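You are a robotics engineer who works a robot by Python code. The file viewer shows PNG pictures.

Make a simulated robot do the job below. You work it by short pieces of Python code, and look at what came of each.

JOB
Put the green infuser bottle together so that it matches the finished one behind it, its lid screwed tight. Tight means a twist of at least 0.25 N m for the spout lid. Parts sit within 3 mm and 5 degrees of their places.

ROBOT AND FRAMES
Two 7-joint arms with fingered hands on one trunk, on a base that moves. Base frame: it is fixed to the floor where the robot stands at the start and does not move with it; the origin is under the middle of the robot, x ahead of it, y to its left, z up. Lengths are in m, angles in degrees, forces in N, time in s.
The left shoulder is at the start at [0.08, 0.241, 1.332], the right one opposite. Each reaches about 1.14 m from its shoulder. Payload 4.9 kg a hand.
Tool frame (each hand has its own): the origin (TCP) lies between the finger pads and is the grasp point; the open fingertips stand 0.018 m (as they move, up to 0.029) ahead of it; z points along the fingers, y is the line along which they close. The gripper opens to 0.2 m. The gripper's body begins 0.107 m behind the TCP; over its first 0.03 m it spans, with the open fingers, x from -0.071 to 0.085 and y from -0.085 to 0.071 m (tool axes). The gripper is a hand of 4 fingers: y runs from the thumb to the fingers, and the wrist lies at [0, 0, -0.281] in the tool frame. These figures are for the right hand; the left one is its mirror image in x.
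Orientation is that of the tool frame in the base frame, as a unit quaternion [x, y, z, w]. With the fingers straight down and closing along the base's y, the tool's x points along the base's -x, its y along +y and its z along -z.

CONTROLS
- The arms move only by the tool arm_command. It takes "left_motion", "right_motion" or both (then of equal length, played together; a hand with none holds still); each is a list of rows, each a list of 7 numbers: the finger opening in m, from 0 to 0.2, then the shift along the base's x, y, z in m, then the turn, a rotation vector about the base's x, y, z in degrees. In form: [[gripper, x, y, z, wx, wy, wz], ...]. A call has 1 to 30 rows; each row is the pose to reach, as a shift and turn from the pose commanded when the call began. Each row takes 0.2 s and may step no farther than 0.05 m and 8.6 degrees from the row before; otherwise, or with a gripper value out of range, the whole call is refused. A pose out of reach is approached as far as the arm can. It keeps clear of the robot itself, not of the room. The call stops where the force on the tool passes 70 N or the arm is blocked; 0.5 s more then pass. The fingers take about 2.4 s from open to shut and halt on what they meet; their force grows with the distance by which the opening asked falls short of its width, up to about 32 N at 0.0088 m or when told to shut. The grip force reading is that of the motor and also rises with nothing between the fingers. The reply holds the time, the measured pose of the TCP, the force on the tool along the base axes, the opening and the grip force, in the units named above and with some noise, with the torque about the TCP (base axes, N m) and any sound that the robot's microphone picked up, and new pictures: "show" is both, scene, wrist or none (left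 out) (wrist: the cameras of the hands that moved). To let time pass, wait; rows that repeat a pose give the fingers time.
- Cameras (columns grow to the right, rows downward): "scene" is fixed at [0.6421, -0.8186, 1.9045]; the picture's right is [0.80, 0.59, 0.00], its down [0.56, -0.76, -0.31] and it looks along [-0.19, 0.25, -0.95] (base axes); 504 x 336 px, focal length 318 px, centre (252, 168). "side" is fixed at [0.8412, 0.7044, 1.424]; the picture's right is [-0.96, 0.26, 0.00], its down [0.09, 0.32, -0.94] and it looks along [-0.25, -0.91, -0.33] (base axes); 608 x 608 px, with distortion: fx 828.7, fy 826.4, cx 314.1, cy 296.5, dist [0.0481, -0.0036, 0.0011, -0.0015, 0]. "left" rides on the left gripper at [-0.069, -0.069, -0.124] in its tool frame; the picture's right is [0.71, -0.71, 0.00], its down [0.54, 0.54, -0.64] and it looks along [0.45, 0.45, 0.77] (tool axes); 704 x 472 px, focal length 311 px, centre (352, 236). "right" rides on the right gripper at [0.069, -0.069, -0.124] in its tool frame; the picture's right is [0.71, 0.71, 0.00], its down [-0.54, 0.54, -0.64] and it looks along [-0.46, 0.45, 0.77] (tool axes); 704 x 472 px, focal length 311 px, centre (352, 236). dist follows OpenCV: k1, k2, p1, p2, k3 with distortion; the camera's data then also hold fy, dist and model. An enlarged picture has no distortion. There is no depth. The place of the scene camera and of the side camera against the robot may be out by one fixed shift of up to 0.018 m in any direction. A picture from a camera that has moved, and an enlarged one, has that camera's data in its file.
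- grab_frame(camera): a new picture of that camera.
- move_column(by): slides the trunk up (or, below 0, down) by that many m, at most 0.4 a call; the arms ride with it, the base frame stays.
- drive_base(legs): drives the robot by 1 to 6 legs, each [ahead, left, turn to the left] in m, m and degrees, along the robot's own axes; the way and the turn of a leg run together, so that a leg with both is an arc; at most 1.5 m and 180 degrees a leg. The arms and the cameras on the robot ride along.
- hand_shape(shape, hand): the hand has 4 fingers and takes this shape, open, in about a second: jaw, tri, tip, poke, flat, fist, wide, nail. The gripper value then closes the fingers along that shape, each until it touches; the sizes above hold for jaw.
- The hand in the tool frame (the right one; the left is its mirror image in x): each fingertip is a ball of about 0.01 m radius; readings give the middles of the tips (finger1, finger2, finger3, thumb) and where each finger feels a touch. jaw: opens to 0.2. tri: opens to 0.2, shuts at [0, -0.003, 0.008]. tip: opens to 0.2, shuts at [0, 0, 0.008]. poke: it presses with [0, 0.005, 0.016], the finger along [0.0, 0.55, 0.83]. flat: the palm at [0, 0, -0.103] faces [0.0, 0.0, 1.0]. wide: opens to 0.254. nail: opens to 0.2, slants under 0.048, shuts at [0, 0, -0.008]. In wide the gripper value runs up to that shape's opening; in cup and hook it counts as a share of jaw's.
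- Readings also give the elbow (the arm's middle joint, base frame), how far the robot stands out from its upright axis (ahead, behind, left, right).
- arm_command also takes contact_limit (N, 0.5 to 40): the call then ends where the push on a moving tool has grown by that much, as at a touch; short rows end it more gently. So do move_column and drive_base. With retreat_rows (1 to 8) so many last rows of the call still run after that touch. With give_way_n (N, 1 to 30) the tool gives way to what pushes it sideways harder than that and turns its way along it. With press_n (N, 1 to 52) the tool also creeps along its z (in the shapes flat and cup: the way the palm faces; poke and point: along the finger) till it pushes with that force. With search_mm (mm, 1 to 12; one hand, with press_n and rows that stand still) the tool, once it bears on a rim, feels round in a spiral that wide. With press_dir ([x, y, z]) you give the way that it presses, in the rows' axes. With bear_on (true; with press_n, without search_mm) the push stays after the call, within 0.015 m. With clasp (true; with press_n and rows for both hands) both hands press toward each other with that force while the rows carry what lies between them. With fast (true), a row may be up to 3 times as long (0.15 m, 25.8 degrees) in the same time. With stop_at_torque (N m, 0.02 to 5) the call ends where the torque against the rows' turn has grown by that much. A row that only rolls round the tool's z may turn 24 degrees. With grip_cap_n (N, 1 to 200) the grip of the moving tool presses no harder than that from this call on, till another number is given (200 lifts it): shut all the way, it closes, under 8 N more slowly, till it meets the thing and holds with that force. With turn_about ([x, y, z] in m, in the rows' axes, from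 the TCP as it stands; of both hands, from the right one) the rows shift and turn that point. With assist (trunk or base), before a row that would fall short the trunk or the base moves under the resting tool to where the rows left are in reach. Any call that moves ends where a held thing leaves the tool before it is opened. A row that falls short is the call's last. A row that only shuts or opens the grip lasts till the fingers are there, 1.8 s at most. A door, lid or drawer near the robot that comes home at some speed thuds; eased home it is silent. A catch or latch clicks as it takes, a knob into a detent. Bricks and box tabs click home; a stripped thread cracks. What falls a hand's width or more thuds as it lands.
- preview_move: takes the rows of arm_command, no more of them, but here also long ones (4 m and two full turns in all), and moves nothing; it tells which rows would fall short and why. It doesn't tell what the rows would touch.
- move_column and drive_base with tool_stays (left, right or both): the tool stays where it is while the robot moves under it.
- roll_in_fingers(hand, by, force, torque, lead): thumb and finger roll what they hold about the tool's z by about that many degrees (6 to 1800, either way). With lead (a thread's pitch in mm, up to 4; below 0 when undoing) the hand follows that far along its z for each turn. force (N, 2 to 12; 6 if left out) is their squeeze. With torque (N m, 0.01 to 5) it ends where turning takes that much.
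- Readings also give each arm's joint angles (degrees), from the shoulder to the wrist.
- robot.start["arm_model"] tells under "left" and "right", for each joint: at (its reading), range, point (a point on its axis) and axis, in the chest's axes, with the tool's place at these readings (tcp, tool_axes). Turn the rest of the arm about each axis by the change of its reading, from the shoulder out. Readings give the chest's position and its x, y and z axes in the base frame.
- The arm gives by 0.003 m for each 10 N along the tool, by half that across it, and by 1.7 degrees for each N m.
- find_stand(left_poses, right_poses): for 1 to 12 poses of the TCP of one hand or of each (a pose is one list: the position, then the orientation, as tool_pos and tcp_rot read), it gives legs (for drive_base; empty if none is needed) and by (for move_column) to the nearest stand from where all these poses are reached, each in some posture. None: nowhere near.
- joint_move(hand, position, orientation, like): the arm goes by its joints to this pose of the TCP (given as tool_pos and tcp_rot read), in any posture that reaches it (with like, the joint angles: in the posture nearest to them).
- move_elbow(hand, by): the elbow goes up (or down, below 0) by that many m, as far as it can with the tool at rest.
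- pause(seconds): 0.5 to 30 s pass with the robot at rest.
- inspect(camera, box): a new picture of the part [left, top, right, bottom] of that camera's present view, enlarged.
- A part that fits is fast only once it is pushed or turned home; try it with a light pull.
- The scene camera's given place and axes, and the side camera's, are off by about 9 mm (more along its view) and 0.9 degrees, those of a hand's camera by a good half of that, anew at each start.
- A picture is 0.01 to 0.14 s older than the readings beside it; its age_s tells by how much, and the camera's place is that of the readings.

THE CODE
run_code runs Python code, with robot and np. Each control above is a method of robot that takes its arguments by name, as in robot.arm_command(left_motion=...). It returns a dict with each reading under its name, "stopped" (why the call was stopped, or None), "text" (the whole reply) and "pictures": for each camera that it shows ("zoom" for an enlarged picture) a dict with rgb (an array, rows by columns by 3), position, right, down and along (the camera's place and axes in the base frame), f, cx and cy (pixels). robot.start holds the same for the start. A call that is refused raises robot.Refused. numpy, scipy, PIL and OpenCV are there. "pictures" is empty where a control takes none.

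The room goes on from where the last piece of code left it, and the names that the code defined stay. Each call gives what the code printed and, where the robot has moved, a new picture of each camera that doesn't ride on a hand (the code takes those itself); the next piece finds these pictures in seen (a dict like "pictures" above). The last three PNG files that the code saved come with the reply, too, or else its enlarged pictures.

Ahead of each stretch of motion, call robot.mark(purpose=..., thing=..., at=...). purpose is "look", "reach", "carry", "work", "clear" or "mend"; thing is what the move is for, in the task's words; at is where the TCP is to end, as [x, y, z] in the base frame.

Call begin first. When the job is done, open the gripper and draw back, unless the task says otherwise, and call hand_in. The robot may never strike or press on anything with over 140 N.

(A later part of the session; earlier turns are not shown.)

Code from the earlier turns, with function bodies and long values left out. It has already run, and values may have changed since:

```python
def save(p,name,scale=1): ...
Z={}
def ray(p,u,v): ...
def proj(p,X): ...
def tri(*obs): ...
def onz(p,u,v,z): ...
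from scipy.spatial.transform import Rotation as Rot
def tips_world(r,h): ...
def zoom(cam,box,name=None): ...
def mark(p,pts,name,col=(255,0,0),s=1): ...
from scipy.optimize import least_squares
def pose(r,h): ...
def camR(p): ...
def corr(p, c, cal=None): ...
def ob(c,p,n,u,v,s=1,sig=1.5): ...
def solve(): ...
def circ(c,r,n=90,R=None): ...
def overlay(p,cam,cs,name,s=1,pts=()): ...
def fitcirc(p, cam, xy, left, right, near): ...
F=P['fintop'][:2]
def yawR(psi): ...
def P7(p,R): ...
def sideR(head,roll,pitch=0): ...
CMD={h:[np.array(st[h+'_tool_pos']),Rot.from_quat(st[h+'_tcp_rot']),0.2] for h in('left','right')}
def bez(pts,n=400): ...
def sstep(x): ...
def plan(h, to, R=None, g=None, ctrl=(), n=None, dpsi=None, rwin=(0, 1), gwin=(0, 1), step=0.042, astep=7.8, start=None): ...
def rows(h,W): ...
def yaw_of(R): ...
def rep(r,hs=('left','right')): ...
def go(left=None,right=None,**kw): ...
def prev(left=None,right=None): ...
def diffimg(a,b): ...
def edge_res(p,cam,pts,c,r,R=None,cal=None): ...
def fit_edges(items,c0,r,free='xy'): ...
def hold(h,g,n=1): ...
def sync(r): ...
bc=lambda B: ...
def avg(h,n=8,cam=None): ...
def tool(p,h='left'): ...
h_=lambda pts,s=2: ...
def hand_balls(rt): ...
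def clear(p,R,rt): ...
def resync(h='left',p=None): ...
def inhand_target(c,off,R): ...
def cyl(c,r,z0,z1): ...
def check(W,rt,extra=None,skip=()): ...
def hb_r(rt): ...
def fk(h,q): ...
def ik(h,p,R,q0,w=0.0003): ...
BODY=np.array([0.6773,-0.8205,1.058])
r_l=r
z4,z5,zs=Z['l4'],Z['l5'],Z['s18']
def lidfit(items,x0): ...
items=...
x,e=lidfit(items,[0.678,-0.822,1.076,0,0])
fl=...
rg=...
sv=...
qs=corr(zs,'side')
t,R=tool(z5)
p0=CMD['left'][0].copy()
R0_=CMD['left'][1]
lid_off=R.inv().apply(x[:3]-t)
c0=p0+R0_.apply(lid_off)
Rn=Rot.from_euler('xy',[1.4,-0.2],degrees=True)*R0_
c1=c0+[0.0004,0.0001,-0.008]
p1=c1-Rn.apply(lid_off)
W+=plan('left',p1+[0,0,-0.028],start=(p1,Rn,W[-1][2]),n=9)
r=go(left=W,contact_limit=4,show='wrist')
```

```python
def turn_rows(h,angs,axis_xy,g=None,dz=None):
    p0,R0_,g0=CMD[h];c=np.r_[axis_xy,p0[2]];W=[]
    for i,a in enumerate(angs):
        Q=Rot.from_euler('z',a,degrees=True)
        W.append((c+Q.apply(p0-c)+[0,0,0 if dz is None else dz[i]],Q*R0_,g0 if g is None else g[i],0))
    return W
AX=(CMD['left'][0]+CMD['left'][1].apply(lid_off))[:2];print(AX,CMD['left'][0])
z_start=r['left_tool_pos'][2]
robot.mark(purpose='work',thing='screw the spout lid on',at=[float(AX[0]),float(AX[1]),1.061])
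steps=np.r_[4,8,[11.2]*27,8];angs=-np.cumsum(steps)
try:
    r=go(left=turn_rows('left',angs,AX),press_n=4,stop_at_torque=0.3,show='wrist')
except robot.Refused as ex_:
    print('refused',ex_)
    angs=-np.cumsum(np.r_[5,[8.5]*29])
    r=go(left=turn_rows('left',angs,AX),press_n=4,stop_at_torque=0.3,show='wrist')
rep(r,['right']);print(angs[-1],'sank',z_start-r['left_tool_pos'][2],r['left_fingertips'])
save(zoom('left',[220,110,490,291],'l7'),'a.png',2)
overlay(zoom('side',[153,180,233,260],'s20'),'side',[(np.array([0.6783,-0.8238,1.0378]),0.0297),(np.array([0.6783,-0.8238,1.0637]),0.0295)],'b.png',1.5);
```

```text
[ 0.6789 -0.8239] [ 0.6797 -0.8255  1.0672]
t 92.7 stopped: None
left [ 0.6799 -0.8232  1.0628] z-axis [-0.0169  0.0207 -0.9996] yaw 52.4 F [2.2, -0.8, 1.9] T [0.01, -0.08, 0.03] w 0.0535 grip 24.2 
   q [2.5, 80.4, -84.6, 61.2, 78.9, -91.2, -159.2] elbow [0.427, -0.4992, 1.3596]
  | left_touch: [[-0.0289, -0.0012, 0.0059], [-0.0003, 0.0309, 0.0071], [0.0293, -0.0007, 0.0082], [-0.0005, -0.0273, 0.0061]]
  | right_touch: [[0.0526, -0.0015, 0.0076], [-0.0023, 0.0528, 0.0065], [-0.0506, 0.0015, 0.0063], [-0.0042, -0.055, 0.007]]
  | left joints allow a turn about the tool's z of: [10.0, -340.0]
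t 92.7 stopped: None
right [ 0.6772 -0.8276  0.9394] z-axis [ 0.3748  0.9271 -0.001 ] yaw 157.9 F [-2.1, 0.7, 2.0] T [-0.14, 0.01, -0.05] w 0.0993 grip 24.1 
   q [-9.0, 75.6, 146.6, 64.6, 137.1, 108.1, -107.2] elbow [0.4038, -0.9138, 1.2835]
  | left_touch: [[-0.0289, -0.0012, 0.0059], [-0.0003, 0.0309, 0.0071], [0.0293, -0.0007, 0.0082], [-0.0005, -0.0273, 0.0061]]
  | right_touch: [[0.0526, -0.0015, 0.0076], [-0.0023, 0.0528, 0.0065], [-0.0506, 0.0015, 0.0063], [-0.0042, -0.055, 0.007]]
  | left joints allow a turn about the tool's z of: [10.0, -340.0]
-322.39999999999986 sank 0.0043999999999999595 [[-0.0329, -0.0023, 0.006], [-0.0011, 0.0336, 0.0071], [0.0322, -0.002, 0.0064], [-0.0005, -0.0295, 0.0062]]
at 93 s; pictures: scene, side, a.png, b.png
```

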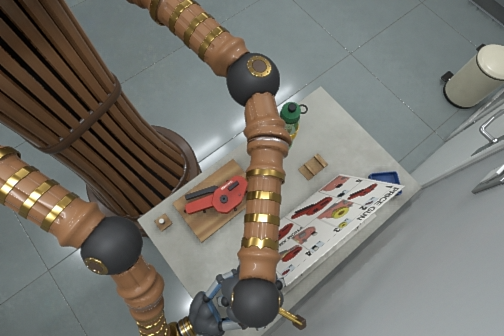

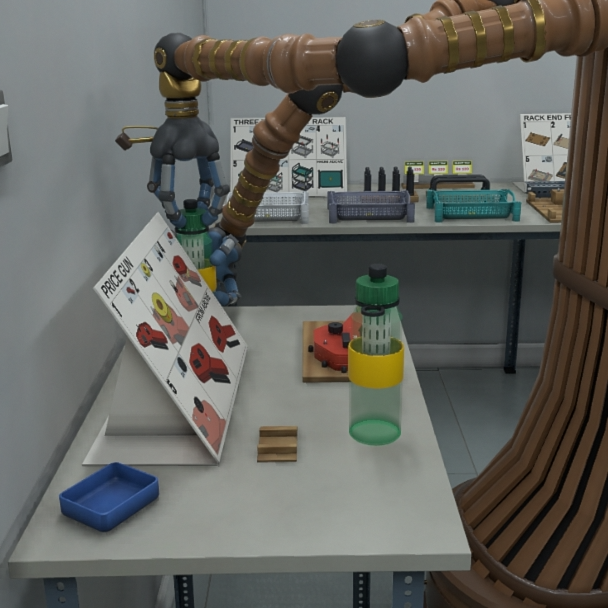

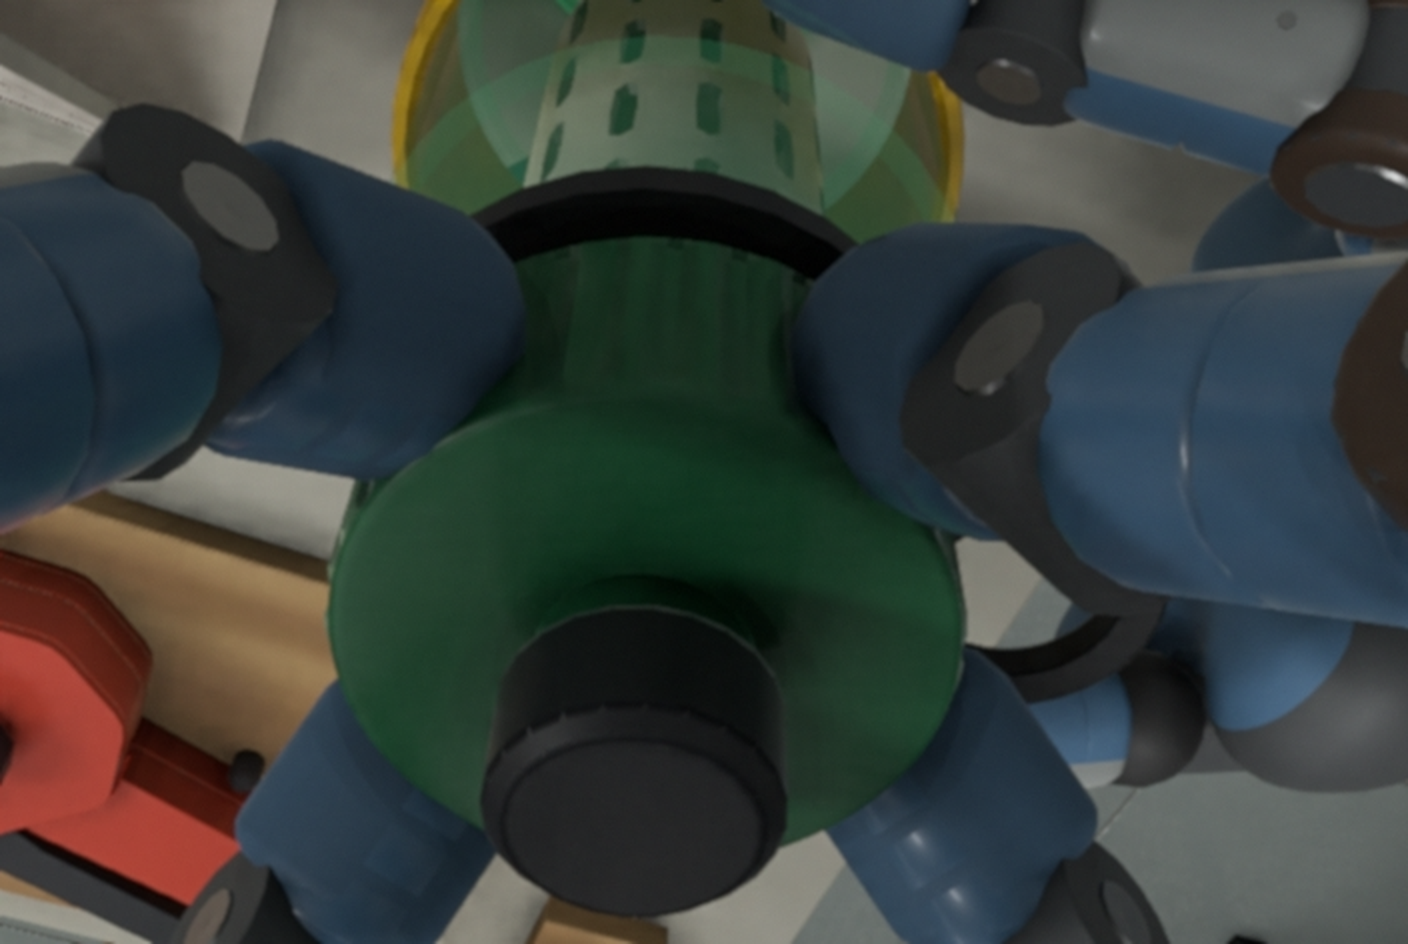

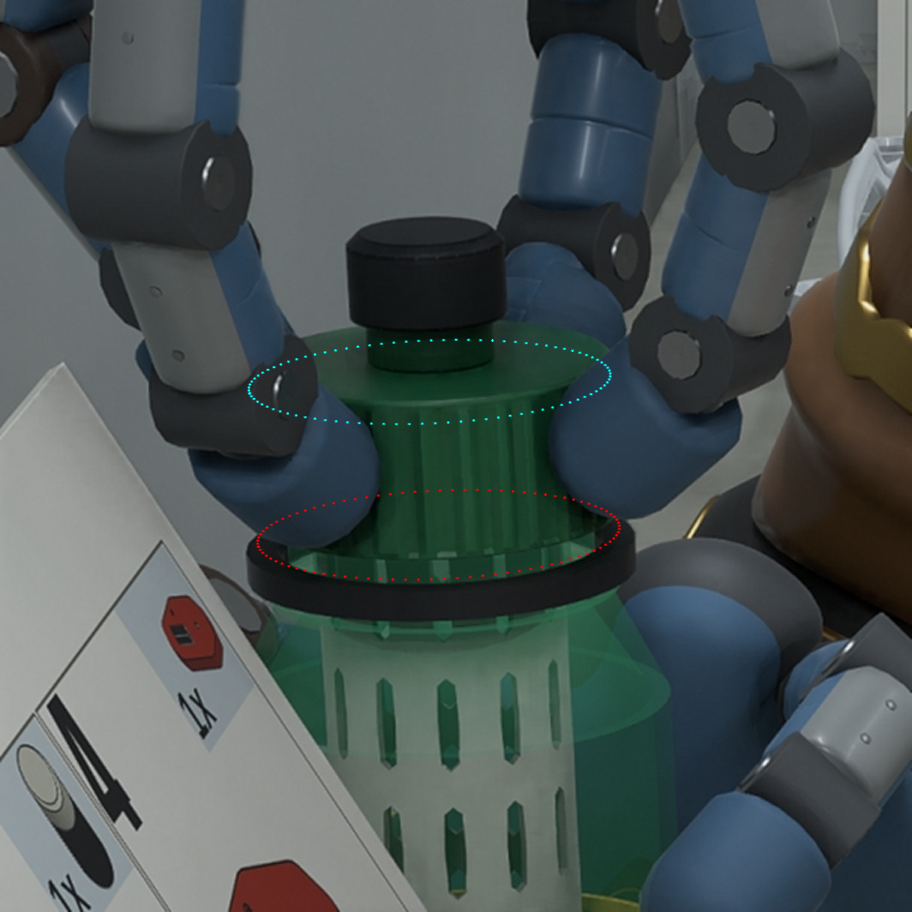

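```python
for k in('s19','s20'):
    pts={'s19':[(341,225),(420,238),(493,218)],'s20':[(345,250),(428,261),(505,241)]}[k]
    print(k,fit_edges([(Z[k],'side',h_(pts,1.5))],[0.678,-0.8238,1.088],0.0129,'xz'))
print('model',fit_edges([(Z['fin_top'],'side',[(264,76),(320,91),(376,73)])],[*F,1.083],0.0129,'xz'))
p0,R0_,_=CMD['left'];AX=np.array([0.6787,-0.8238]);pc=np.r_[AX,1.0648]
psi0=yaw_of(R0_);tilt=(R0_*yawR(psi0).inv())
steps=np.r_[5,8,14,[21]*13,15,8];angs=np.cumsum(steps);print(angs[-1])
W=hold('left',0.069)
for i,a in enumerate(angs):
    s=min(1,(i+1)/2)
    Q=Rot.from_euler('z',a,degrees=True)
    W.append((p0+(pc-p0)*s,Q*Rot.from_rotvec(tilt.as_rotvec()*(1-s))*yawR(psi0),0.069,0))
W.append((pc,W[-1][1],0.03,0))
check(W[:-1],None,skip=['infuser','body','model'])
print('fine clearance',min(clear(pc,yawR(p),0.0445) for p in range(0,90,2)))
prev(left=W)
```

```text
s19 (array([ 0.6787, -0.8238,  1.09  ,  0.0129]), 1.53)
s20 (array([ 0.6778, -0.8238,  1.0866,  0.0129]), 0.54)
model (array([ 0.4736, -0.3439,  1.0832,  0.0129]), 0.21)
323
19 rows {'sign': (0.0072, 0)}
fine clearance 0.007798803986959807
every row is in reach
left fingertips at the last pose, as now bent (base frame): [[0.71, -0.815, 1.058], [0.67, -0.789, 1.057], [0.648, -0.833, 1.058], [0.686, -0.851, 1.058]]
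at 93 s; pictures: scene, side
```

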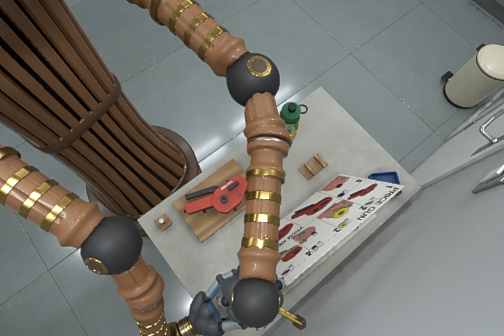

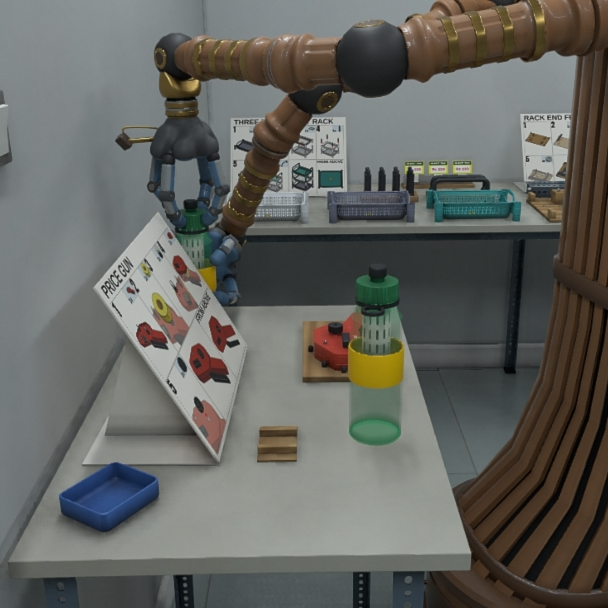

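```python
robot.mark(purpose='work',thing='grip the spout lid anew for the second turn',at=[float(v) for v in pc])
steps=np.r_[5,8,16,[21]*13,16,8];angs=np.cumsum(steps)
W=hold('left',0.069)
for i,a in enumerate(angs):
    s=min(1,(i+1)/2);Q=Rot.from_euler('z',a,degrees=True)
    W.append((p0+(pc-p0)*s,Q*Rot.from_rotvec(tilt.as_rotvec()*(1-s))*yawR(psi0),0.069,0))
r=go(left=W,show='wrist');rep(r,['right'])
z8=zoom('left',[220,120,480,294],'l8');t,R=tool(z8);print(t)
overlay(z8,'left',[(t+R.apply([0,0,t[2]-1.0671]),0.0291),(t+R.apply([0,0,t[2]-1.0866]),0.0129)],'a.png',2);
overlay(zoom('side',[153,180,233,260],'s21'),'side',[(np.array([0.6783,-0.8238,1.0378]),0.0297),(np.array([0.6783,-0.8238,1.0637]),0.0295)],'b.png',1.5,pts=tips_world(r,'left'));
```

```text
t 98.6 stopped: None
left [ 0.678  -0.8217  1.0637] z-axis [-0.002  -0.0003 -1.    ] yaw 18.5 F [-0.6, 0.6, 0.5] T [0.03, -0.01, -0.02] w 0.0691 grip 0.0 
   q [-1.1, 65.8, -57.3, 64.0, 52.5, -105.0, 161.4] elbow [0.3995, -0.5163, 1.2664]
  | right_touch: [[0.054, -0.0014, 0.0065], [-0.0015, 0.0528, 0.007], [-0.0503, 0.0006, 0.0053], [-0.0036, -0.0544, 0.0077]]
  | left joints allow a turn about the tool's z of: [340.0, -10.0]
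t 98.6 stopped: None
right [ 0.6777 -0.8278  0.9394] z-axis [ 0.3753  0.9269 -0.0004] yaw 157.9 F [-0.3, 0.6, 1.5] T [-0.1, 0.09, 0.0] w 0.0993 grip 24.6 
   q [-8.9, 75.6, 146.7, 64.5, 137.1, 108.1, -107.0] elbow [0.4054, -0.9145, 1.2821]
  | right_touch: [[0.054, -0.0014, 0.0065], [-0.0015, 0.0528, 0.007], [-0.0503, 0.0006, 0.0053], [-0.0036, -0.0544, 0.0077]]
  | left joints allow a turn about the tool's z of: [340.0, -10.0]
[ 0.6767 -0.8224  1.063 ]
at 99 s; pictures: scene, side, a.png, b.png
```

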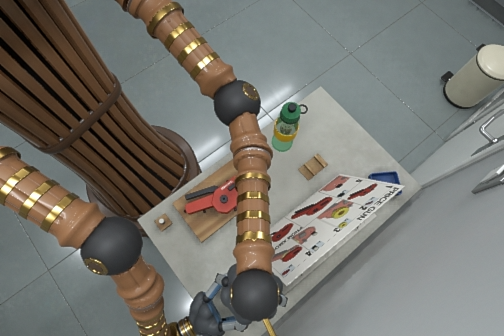

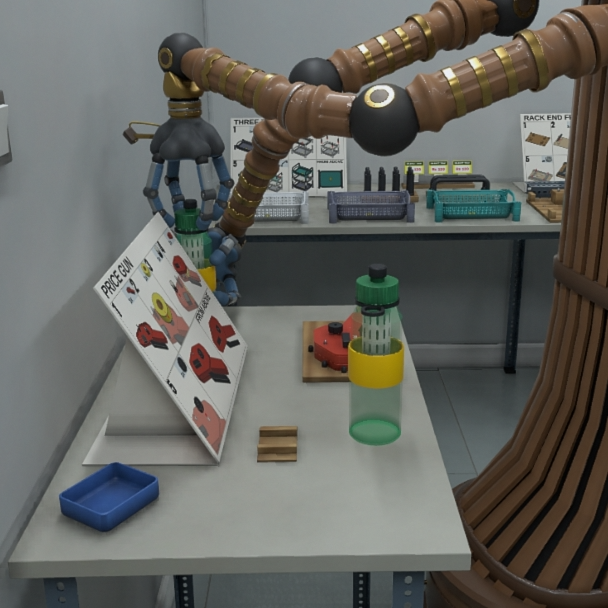

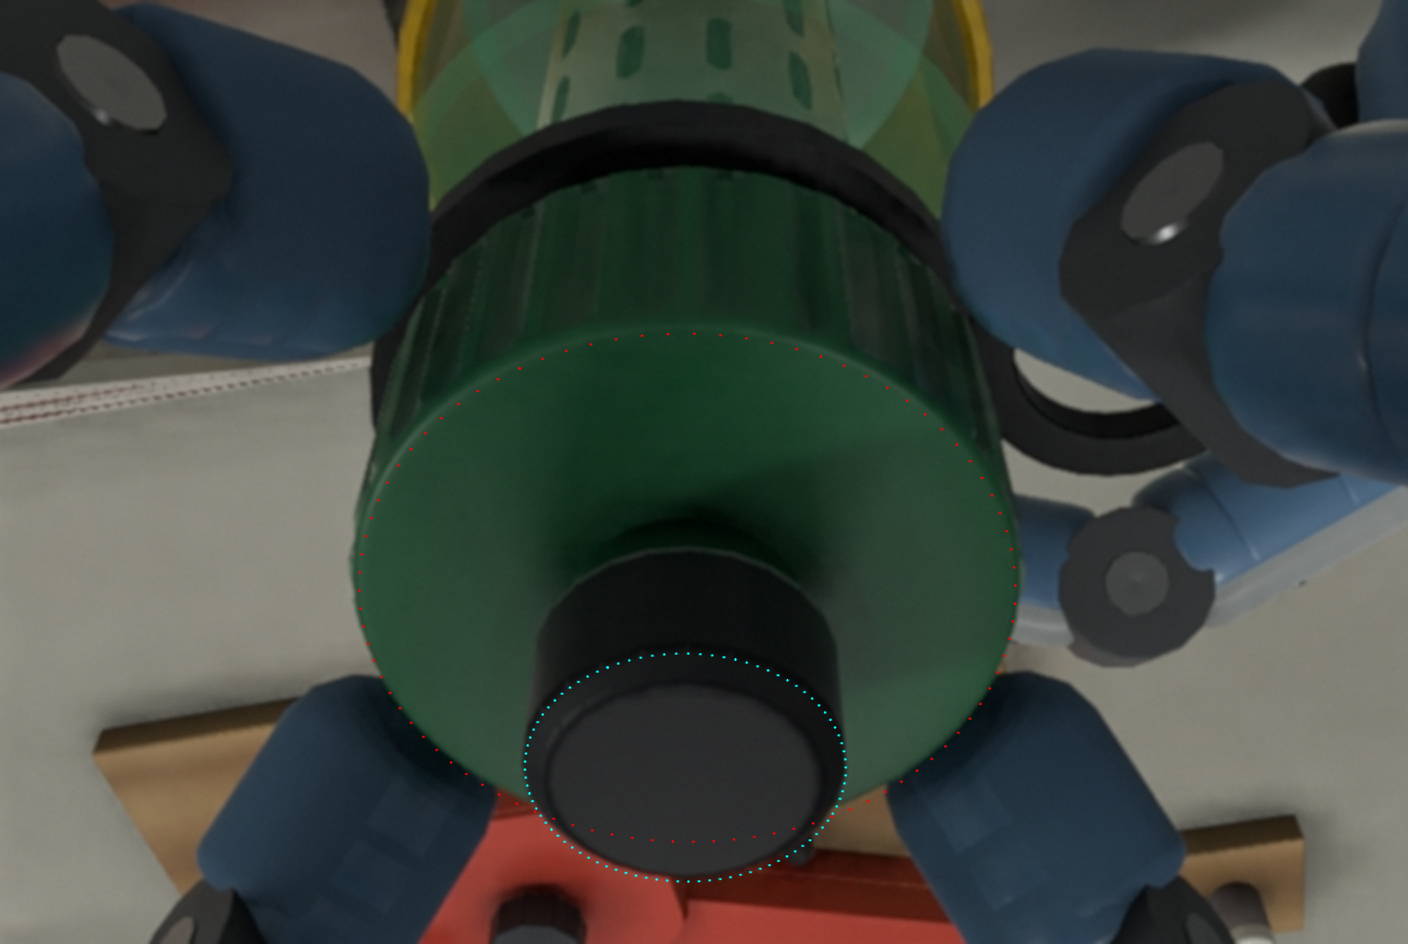

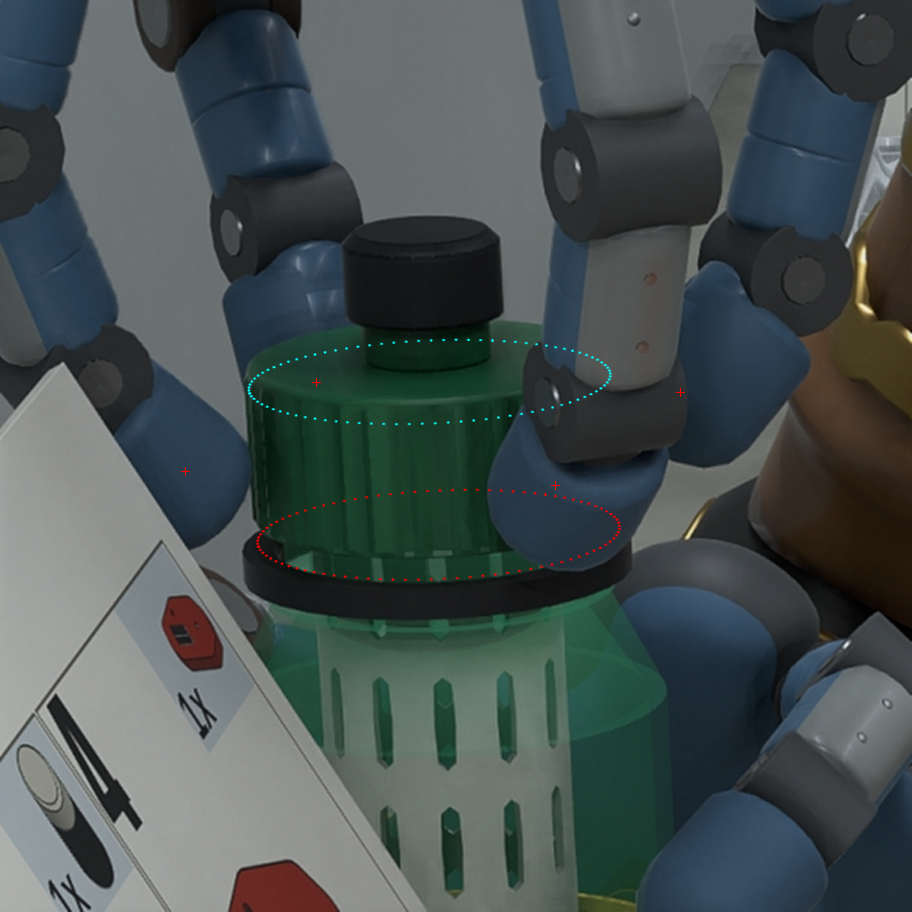

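```python
robot.mark(purpose='work',thing='screw the spout lid tight',at=[float(AX[0]),float(AX[1]),1.060])
r=go(left=hold('left',0.03));print(r['left_fingertips'])
z0=r['left_tool_pos'][2];y0=yaw_of(pose(r,'left')[1])
tc=np.array(r['left_touch']);off=np.array([(tc[0,0]+tc[2,0])/2,(tc[1,1]+tc[3,1])/2,0]);print('lid centre in tool',off)
AX=(CMD['left'][0]+CMD['left'][1].apply(off*0.7))[:2]
angs=-np.cumsum(np.r_[4,8,[12]*18,8,5,4,[3]*7])
r=go(left=turn_rows('left',angs,AX),press_n=4,stop_at_torque=0.3,show='wrist')
rep(r,['right']);print(angs[-1],'turned',(y0-yaw_of(pose(r,'left')[1]))%360,'sank',z0-r['left_tool_pos'][2],r['left_fingertips'])
overlay(zoom('side',[153,180,233,260],'s22'),'side',[(np.array([0.6783,-0.8238,1.0378]),0.0297),(np.array([0.6783,-0.8238,1.0637]),0.0295),(np.array([0.6783,-0.8238,1.0832]),0.0129)],'b.png',1.5);
```

```text
t 99.9 stopped: None
left [ 0.6781 -0.822   1.0633] z-axis [ 0.0003 -0.002  -1.    ] yaw 18.5 F [1.3, -0.5, 0.4] T [-0.04, -0.04, 0.03] w 0.0524 grip 24.1 
   q [-1.0, 65.8, -57.4, 64.0, 52.5, -104.9, 161.4] elbow [0.3995, -0.5163, 1.2664]
  | left_touch: [[-0.0303, -0.0003, 0.008], [-0.0015, 0.0292, 0.0087], [0.0278, 0.0001, 0.0076], [-0.0001, -0.0297, 0.0076]]
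  | right_touch: [[0.0527, -0.001, 0.0069], [-0.0023, 0.0536, 0.0071], [-0.0506, 0.0019, 0.0062], [-0.0042, -0.0548, 0.0062]]
  | left joints allow a turn about the tool's z of: [340.0, -10.0]
[[-0.0352, -0.0008, 0.0087], [0.0003, 0.0342, 0.0084], [0.0352, 0.0, 0.0075], [0.0005, -0.0361, 0.0082]]
lid centre in tool [-0.0013 -0.0003  0.    ]
t 106.4 stopped: None
left [ 0.6782 -0.8226  1.0592] z-axis [ 0.0022  0.0105 -0.9999] yaw 112.4 F [-0.5, -2.1, 4.2] T [-0.02, -0.06, 0.04] w 0.0534 grip 23.7 
   q [2.6, 74.9, -75.8, 63.1, 69.4, -95.6, -99.6] elbow [0.4196, -0.4957, 1.3198]
  | left_touch: [[-0.0299, 0.0006, 0.0081], [-0.0014, 0.0281, 0.008], [0.0278, -0.0013, 0.0081], [-0.0004, -0.03, 0.008]]
  | right_touch: [[0.0535, -0.001, 0.0072], [-0.003, 0.0527, 0.0071], [-0.05, 0.0013, 0.0059], [-0.0045, -0.0552, 0.0071]]
  | left joints allow a turn about the tool's z of: [70.0, -290.0]
t 106.4 stopped: None
right [ 0.6774 -0.8275  0.9394] z-axis [ 0.3749  0.9271 -0.0022] yaw 157.9 F [-0.3, 1.2, 1.0] T [-0.13, 0.13, -0.03] w 0.0993 grip 24.5 
   q [-9.0, 75.7, 146.7, 64.6, 137.1, 108.0, -107.0] elbow [0.4075, -0.9109, 1.283]
  | left_touch: [[-0.0299, 0.0006, 0.0081], [-0.0014, 0.0281, 0.008], [0.0278, -0.0013, 0.0081], [-0.0004, -0.03, 0.008]]
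  | right_touch: [[0.0535, -0.001, 0.0072], [-0.003, 0.0527, 0.0071], [-0.05, 0.0013, 0.0059], [-0.0045, -0.0552, 0.0071]]
  | left joints allow a turn about the tool's z of: [70.0, -290.0]
-266 turned 266.09833579127917 sank 0.0040999999999999925 [[-0.0358, -0.0018, 0.0075], [0.0003, 0.0342, 0.0084], [0.0336, 0.0003, 0.0078], [0.0005, -0.0361, 0.0082]]
at 106 s; pictures: scene, side, b.png
```

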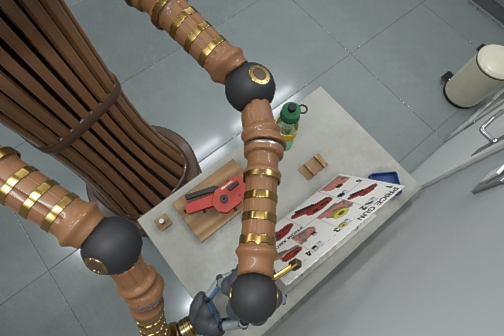

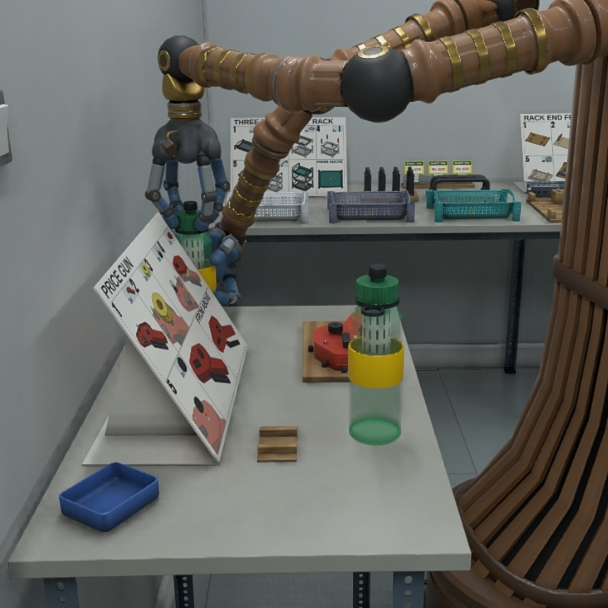

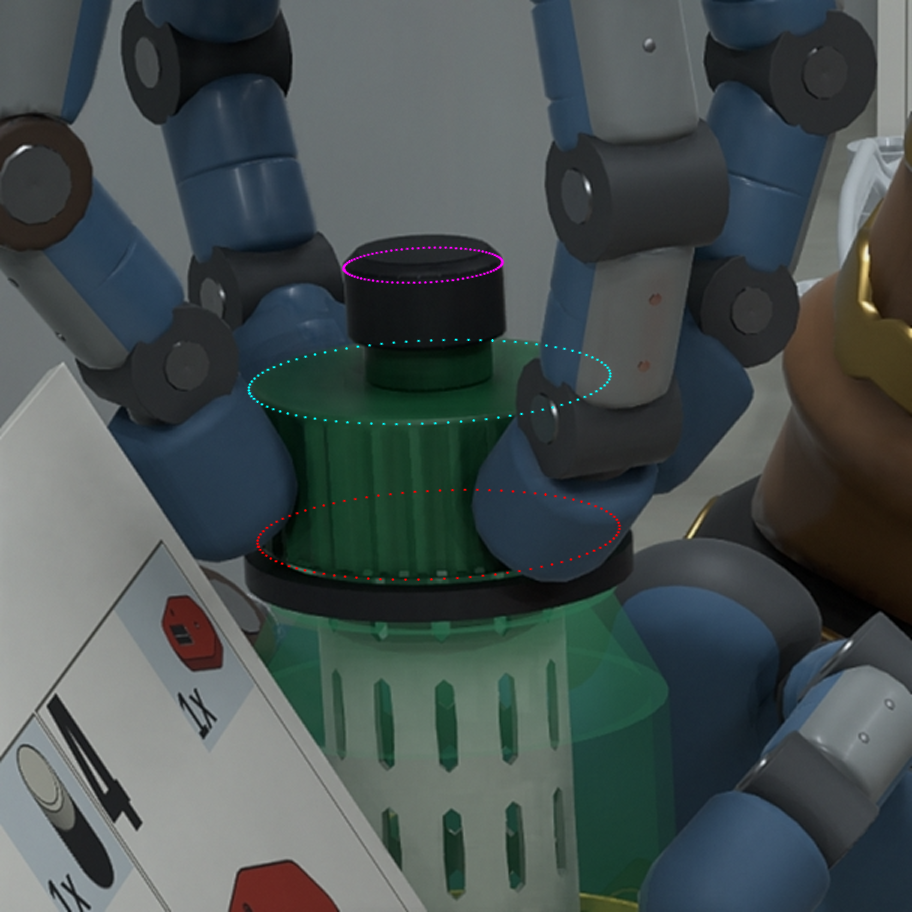

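```python
y1=yaw_of(pose(r,'left')[1])
AX=(CMD['left'][0]+CMD['left'][1].apply(off*0.7))[:2]
angs=-np.cumsum([3]*23)
r=go(left=turn_rows('left',angs,AX),press_n=4,stop_at_torque=0.3,show='wrist')
rep(r,['right']);print('turned',(y1-yaw_of(pose(r,'left')[1]))%360,r['left_fingertips'])
overlay(zoom('side',[153,180,233,260],'s23'),'side',[(np.array([0.6783,-0.8238,1.0378]),0.0297),(np.array([0.6783,-0.8238,1.0637]),0.0295),(np.array([0.6783,-0.8238,1.0832]),0.0129)],'b.png',1.5);
save(zoom('left',[220,110,490,291],'l9'),'a.png',2)
```

```text
t 111.5 stopped: None
left [ 0.6779 -0.8222  1.0601] z-axis [ 0.0074  0.003  -1.    ] yaw 43.7 F [-0.9, -2.4, 3.7] T [-0.06, -0.07, 0.03] w 0.0534 grip 24.4 
   q [3.5, 76.2, -78.6, 64.1, 72.0, -93.5, -167.6] elbow [0.4243, -0.4899, 1.3316]
  | left_touch: [[-0.0305, 0.0006, 0.0078], [-0.0029, 0.0288, 0.0087], [0.0285, -0.0007, 0.0083], [0.0017, -0.0302, 0.008]]
  | right_touch: [[0.0535, -0.0009, 0.0066], [-0.0018, 0.0527, 0.0066], [-0.0497, 0.0016, 0.0057], [-0.0044, -0.0548, 0.0068]]
  | left joints allow a turn about the tool's z of: [0.0, -360.0]
t 111.5 stopped: None
right [ 0.6774 -0.8276  0.9394] z-axis [ 0.3751  0.927  -0.0009] yaw 157.9 F [0.2, 1.8, -0.3] T [-0.1, 0.1, -0.01] w 0.0994 grip 24.2 
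   q [-9.0, 75.6, 146.7, 64.6, 137.1, 108.0, -107.0] elbow [0.4033, -0.9135, 1.285]
  | left_touch: [[-0.0305, 0.0006, 0.0078], [-0.0029, 0.0288, 0.0087], [0.0285, -0.0007, 0.0083], [0.0017, -0.0302, 0.008]]
  | right_touch: [[0.0535, -0.0009, 0.0066], [-0.0018, 0.0527, 0.0066], [-0.0497, 0.0016, 0.0057], [-0.0044, -0.0548, 0.0068]]
  | left joints allow a turn about the tool's z of: [0.0, -360.0]
turned 68.74210663202265 [[-0.0358, -0.0018, 0.0075], [0.0003, 0.0342, 0.0084], [0.0336, 0.0003, 0.0078], [0.0005, -0.0361, 0.0082]]
at 111 s; pictures: scene, side, b.png, a.png
```

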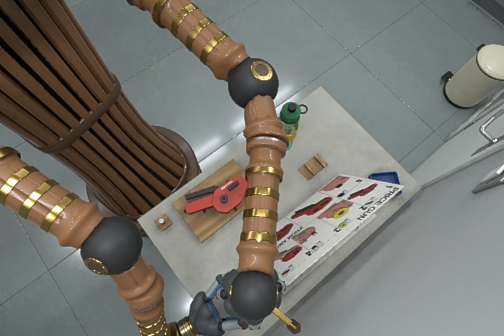

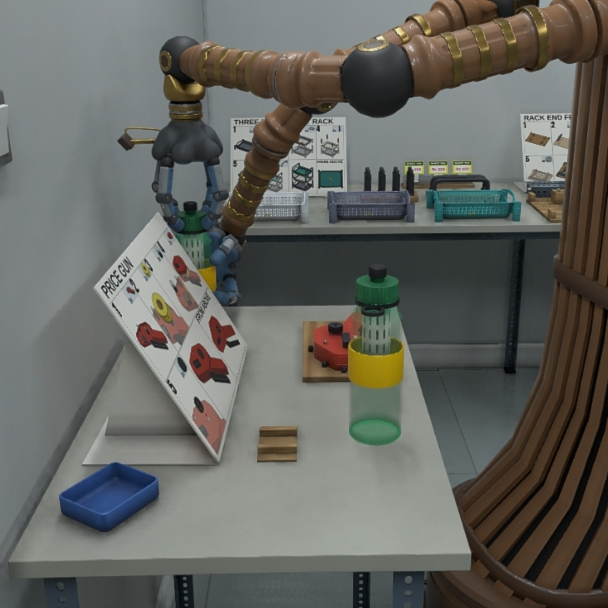

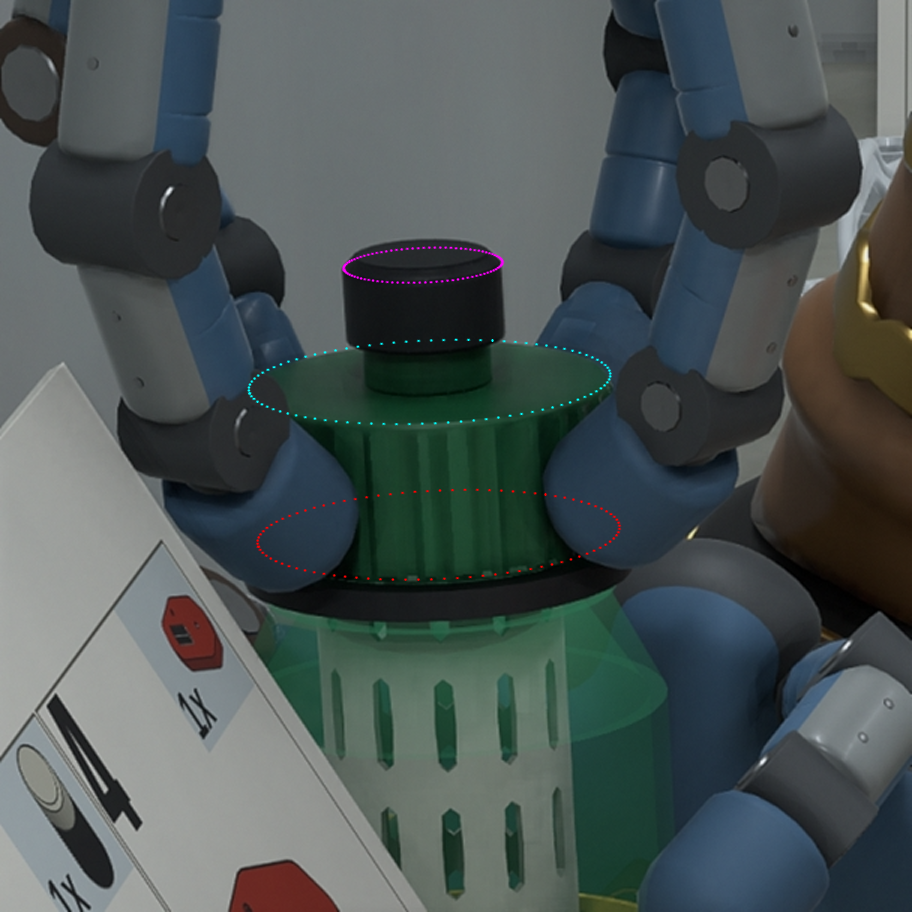

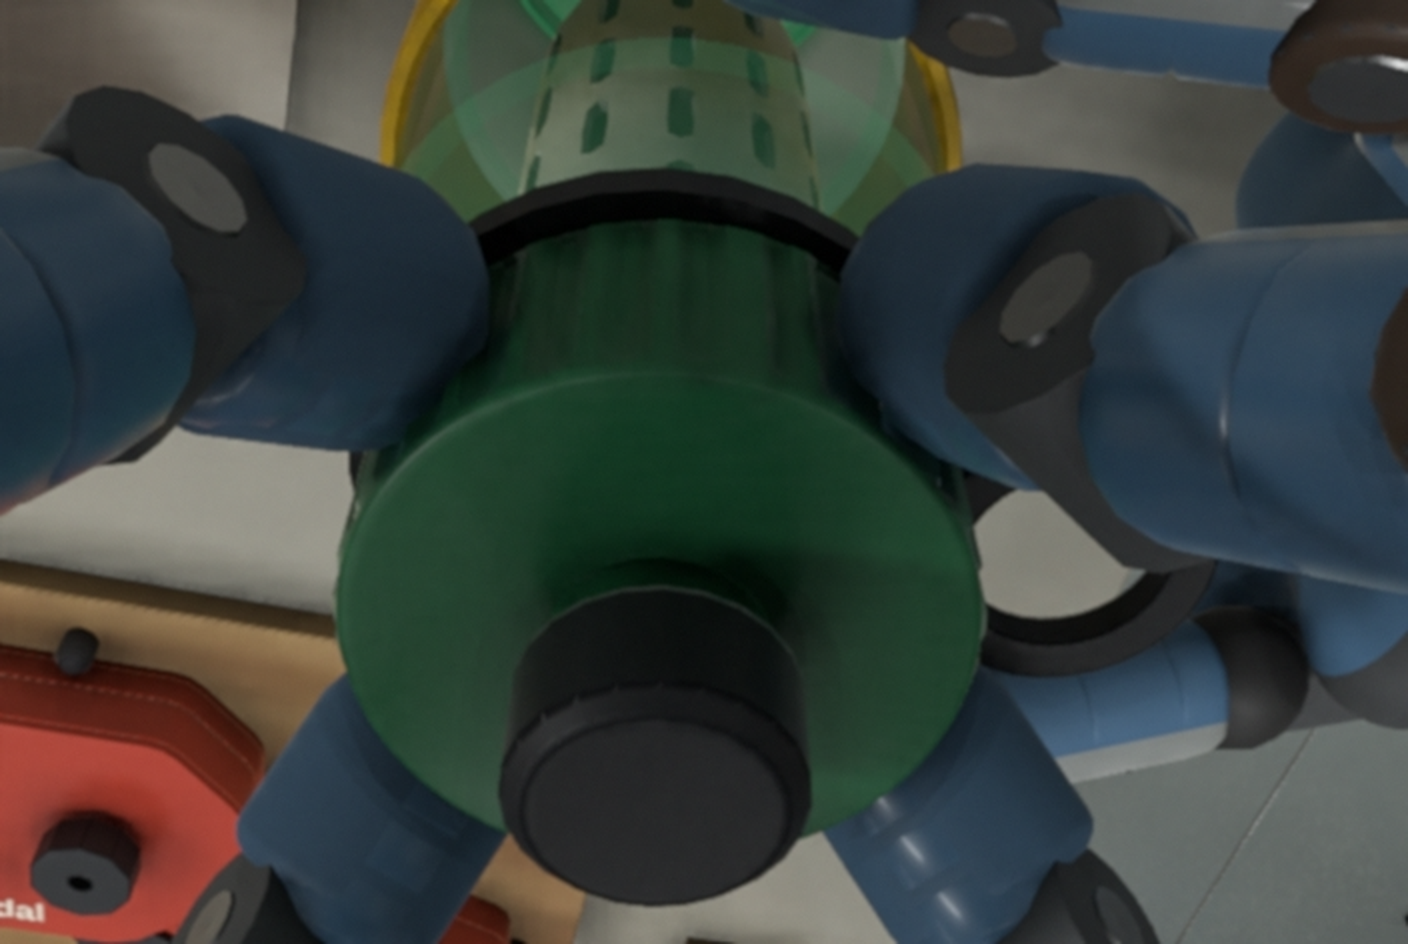

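```python
p0,R0_,_=CMD['left'];pc=np.r_[AX[0],AX[1]-0.0005,p0[2]+0.002]
psi0=yaw_of(R0_);tilt=(R0_*yawR(psi0).inv())
robot.mark(purpose='work',thing='grip the spout lid anew for the last turn',at=[float(v) for v in pc])
angs=np.cumsum([5,10,18,21,21,21,21,15,8])
W=hold('left',0.069)
for i,a in enumerate(angs):
    s=min(1,(i+1)/2);Q=Rot.from_euler('z',a,degrees=True)
    W.append((p0+(pc-p0)*s,Q*Rot.from_rotvec(tilt.as_rotvec()*(1-s))*yawR(psi0),0.069,0))
r=go(left=W)
robot.mark(purpose='work',thing='screw the spout lid tight',at=[float(AX[0]),float(AX[1]),1.060])
r=go(left=hold('left',0.03));print(r['left_fingertips'])
tc=np.array(r['left_touch']);off=np.array([(tc[0,0]+tc[2,0])/2,(tc[1,1]+tc[3,1])/2,0]);print('lid centre in tool',off)
AX=(CMD['left'][0]+CMD['left'][1].apply(off*0.7))[:2];y1=yaw_of(pose(r,'left')[1])
angs=-np.cumsum([3]*30)
r=go(left=turn_rows('left',angs,AX),press_n=4,stop_at_torque=0.3,show='wrist')
rep(r,['right']);print('turned',(y1-yaw_of(pose(r,'left')[1]))%360,r['left_fingertips'])
overlay(zoom('side',[153,180,233,260],'s24'),'side',[(np.array([0.6783,-0.8238,1.0378]),0.0297),(np.array([0.6783,-0.8238,1.0637]),0.0295),(np.array([0.6783,-0.8238,1.0832]),0.0129)],'b.png',1.5);
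save(zoom('left',[220,110,490,291],'l10'),'a.png',2)
```

```text
t 114.8 stopped: None
left [ 0.6782 -0.8224  1.0606] z-axis [ 0.004   0.0001 -1.    ] yaw -176.0 F [0.8, 0.5, -0.2] T [-0.01, 0.03, -0.03] w 0.0705 grip 0.1 
   q [1.0, 69.2, -65.3, 63.8, 59.5, -100.9, -30.7] elbow [0.4079, -0.5061, 1.2855]
  | right_touch: [[0.0527, -0.0017, 0.0066], [-0.002, 0.0529, 0.0075], [-0.0502, 0.0018, 0.0057], [-0.0039, -0.0551, 0.0068]]
  | left joints allow a turn about the tool's z of: [140.0, -220.0]
t 116.1 stopped: None
left [ 0.6781 -0.8226  1.06  ] z-axis [ 0.0039  0.0021 -1.    ] yaw -176.2 F [-0.1, 0.6, -0.1] T [0.03, -0.03, 0.03] w 0.0532 grip 23.9 
   q [1.0, 69.2, -65.3, 63.9, 59.5, -100.9, -30.9] elbow [0.4087, -0.5043, 1.2853]
  | left_touch: [[-0.029, -0.0001, 0.0083], [-0.0004, 0.0293, 0.0067], [0.0301, 0.001, 0.0082], [-0.0002, -0.0278, 0.0073]]
  | right_touch: [[0.0532, -0.0019, 0.0069], [-0.0018, 0.0529, 0.0067], [-0.0503, 0.0013, 0.0055], [-0.0039, -0.0541, 0.007]]
  | left joints allow a turn about the tool's z of: [140.0, -220.0]
[[-0.0347, 0.0015, 0.0072], [-0.0001, 0.036, 0.0068], [0.0354, 0.0007, 0.0078], [0.0005, -0.0343, 0.0066]]
lid centre in tool [0.0005 0.0008 0.    ]
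t 122.5 stopped: stopped in row 28 (left hand): the torque grew by the amount asked; the commanded pose is now the measured one
left [ 0.6804 -0.821   1.0585] z-axis [ 0.0004 -0.0028 -1.    ] yaw 104.5 F [0.5, -0.5, -0.2] T [-0.06, 0.01, 0.26] w 0.0536 grip 23.6 
   q [2.2, 72.2, -71.3, 63.3, 65.3, -97.5, -109.0] elbow [0.4126, -0.4977, 1.3037]
  | left_touch: [[-0.029, -0.0002, 0.0079], [0.0002, 0.0295, 0.007], [0.0302, -0.0002, 0.0083], [0.0004, -0.0281, 0.0062]]
  | right_touch: [[0.0532, -0.0011, 0.0068], [-0.0024, 0.0532, 0.0065], [-0.0496, 0.0009, 0.0061], [-0.0043, -0.0543, 0.0071]]
  | left joints allow a turn about the tool's z of: [60.0, -330.0]
  | stopped in row 28 (left hand): the torque grew by the amount asked; the commanded pose is now the measured one
t 122.5 stopped: stopped in row 28 (left hand): the torque grew by the amount asked; the commanded pose is now the measured one
right [ 0.6793 -0.8265  0.9379] z-axis [ 0.3914  0.9202 -0.0004] yaw 156.9 F [-0.5, 0.6, 1.2] T [-0.09, 0.02, -0.25] w 0.0994 grip 23.8 
   q [-9.1, 75.9, 147.0, 65.5, 137.6, 107.8, -107.3] elbow [0.4048, -0.9101, 1.2829]
  | left_touch: [[-0.029, -0.0002, 0.0079], [0.0002, 0.0295, 0.007], [0.0302, -0.0002, 0.0083], [0.0004, -0.0281, 0.0062]]
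  | right_touch: [[0.0532, -0.0011, 0.0068], [-0.0024, 0.0532, 0.0065], [-0.0496, 0.0009, 0.0061], [-0.0043, -0.0543, 0.0071]]
  | left joints allow a turn about the tool's z of: [60.0, -330.0]
  | stopped in row 28 (left hand): the torque grew by the amount asked; the commanded pose is now the measured one
turned 79.24222431177714 [[-0.0347, 0.0015, 0.0072], [-0.0001, 0.036, 0.0068], [0.0362, -0.0013, 0.0078], [0.0005, -0.0343, 0.0066]]
at 122 s; pictures: scene, side, b.png, a.png
```

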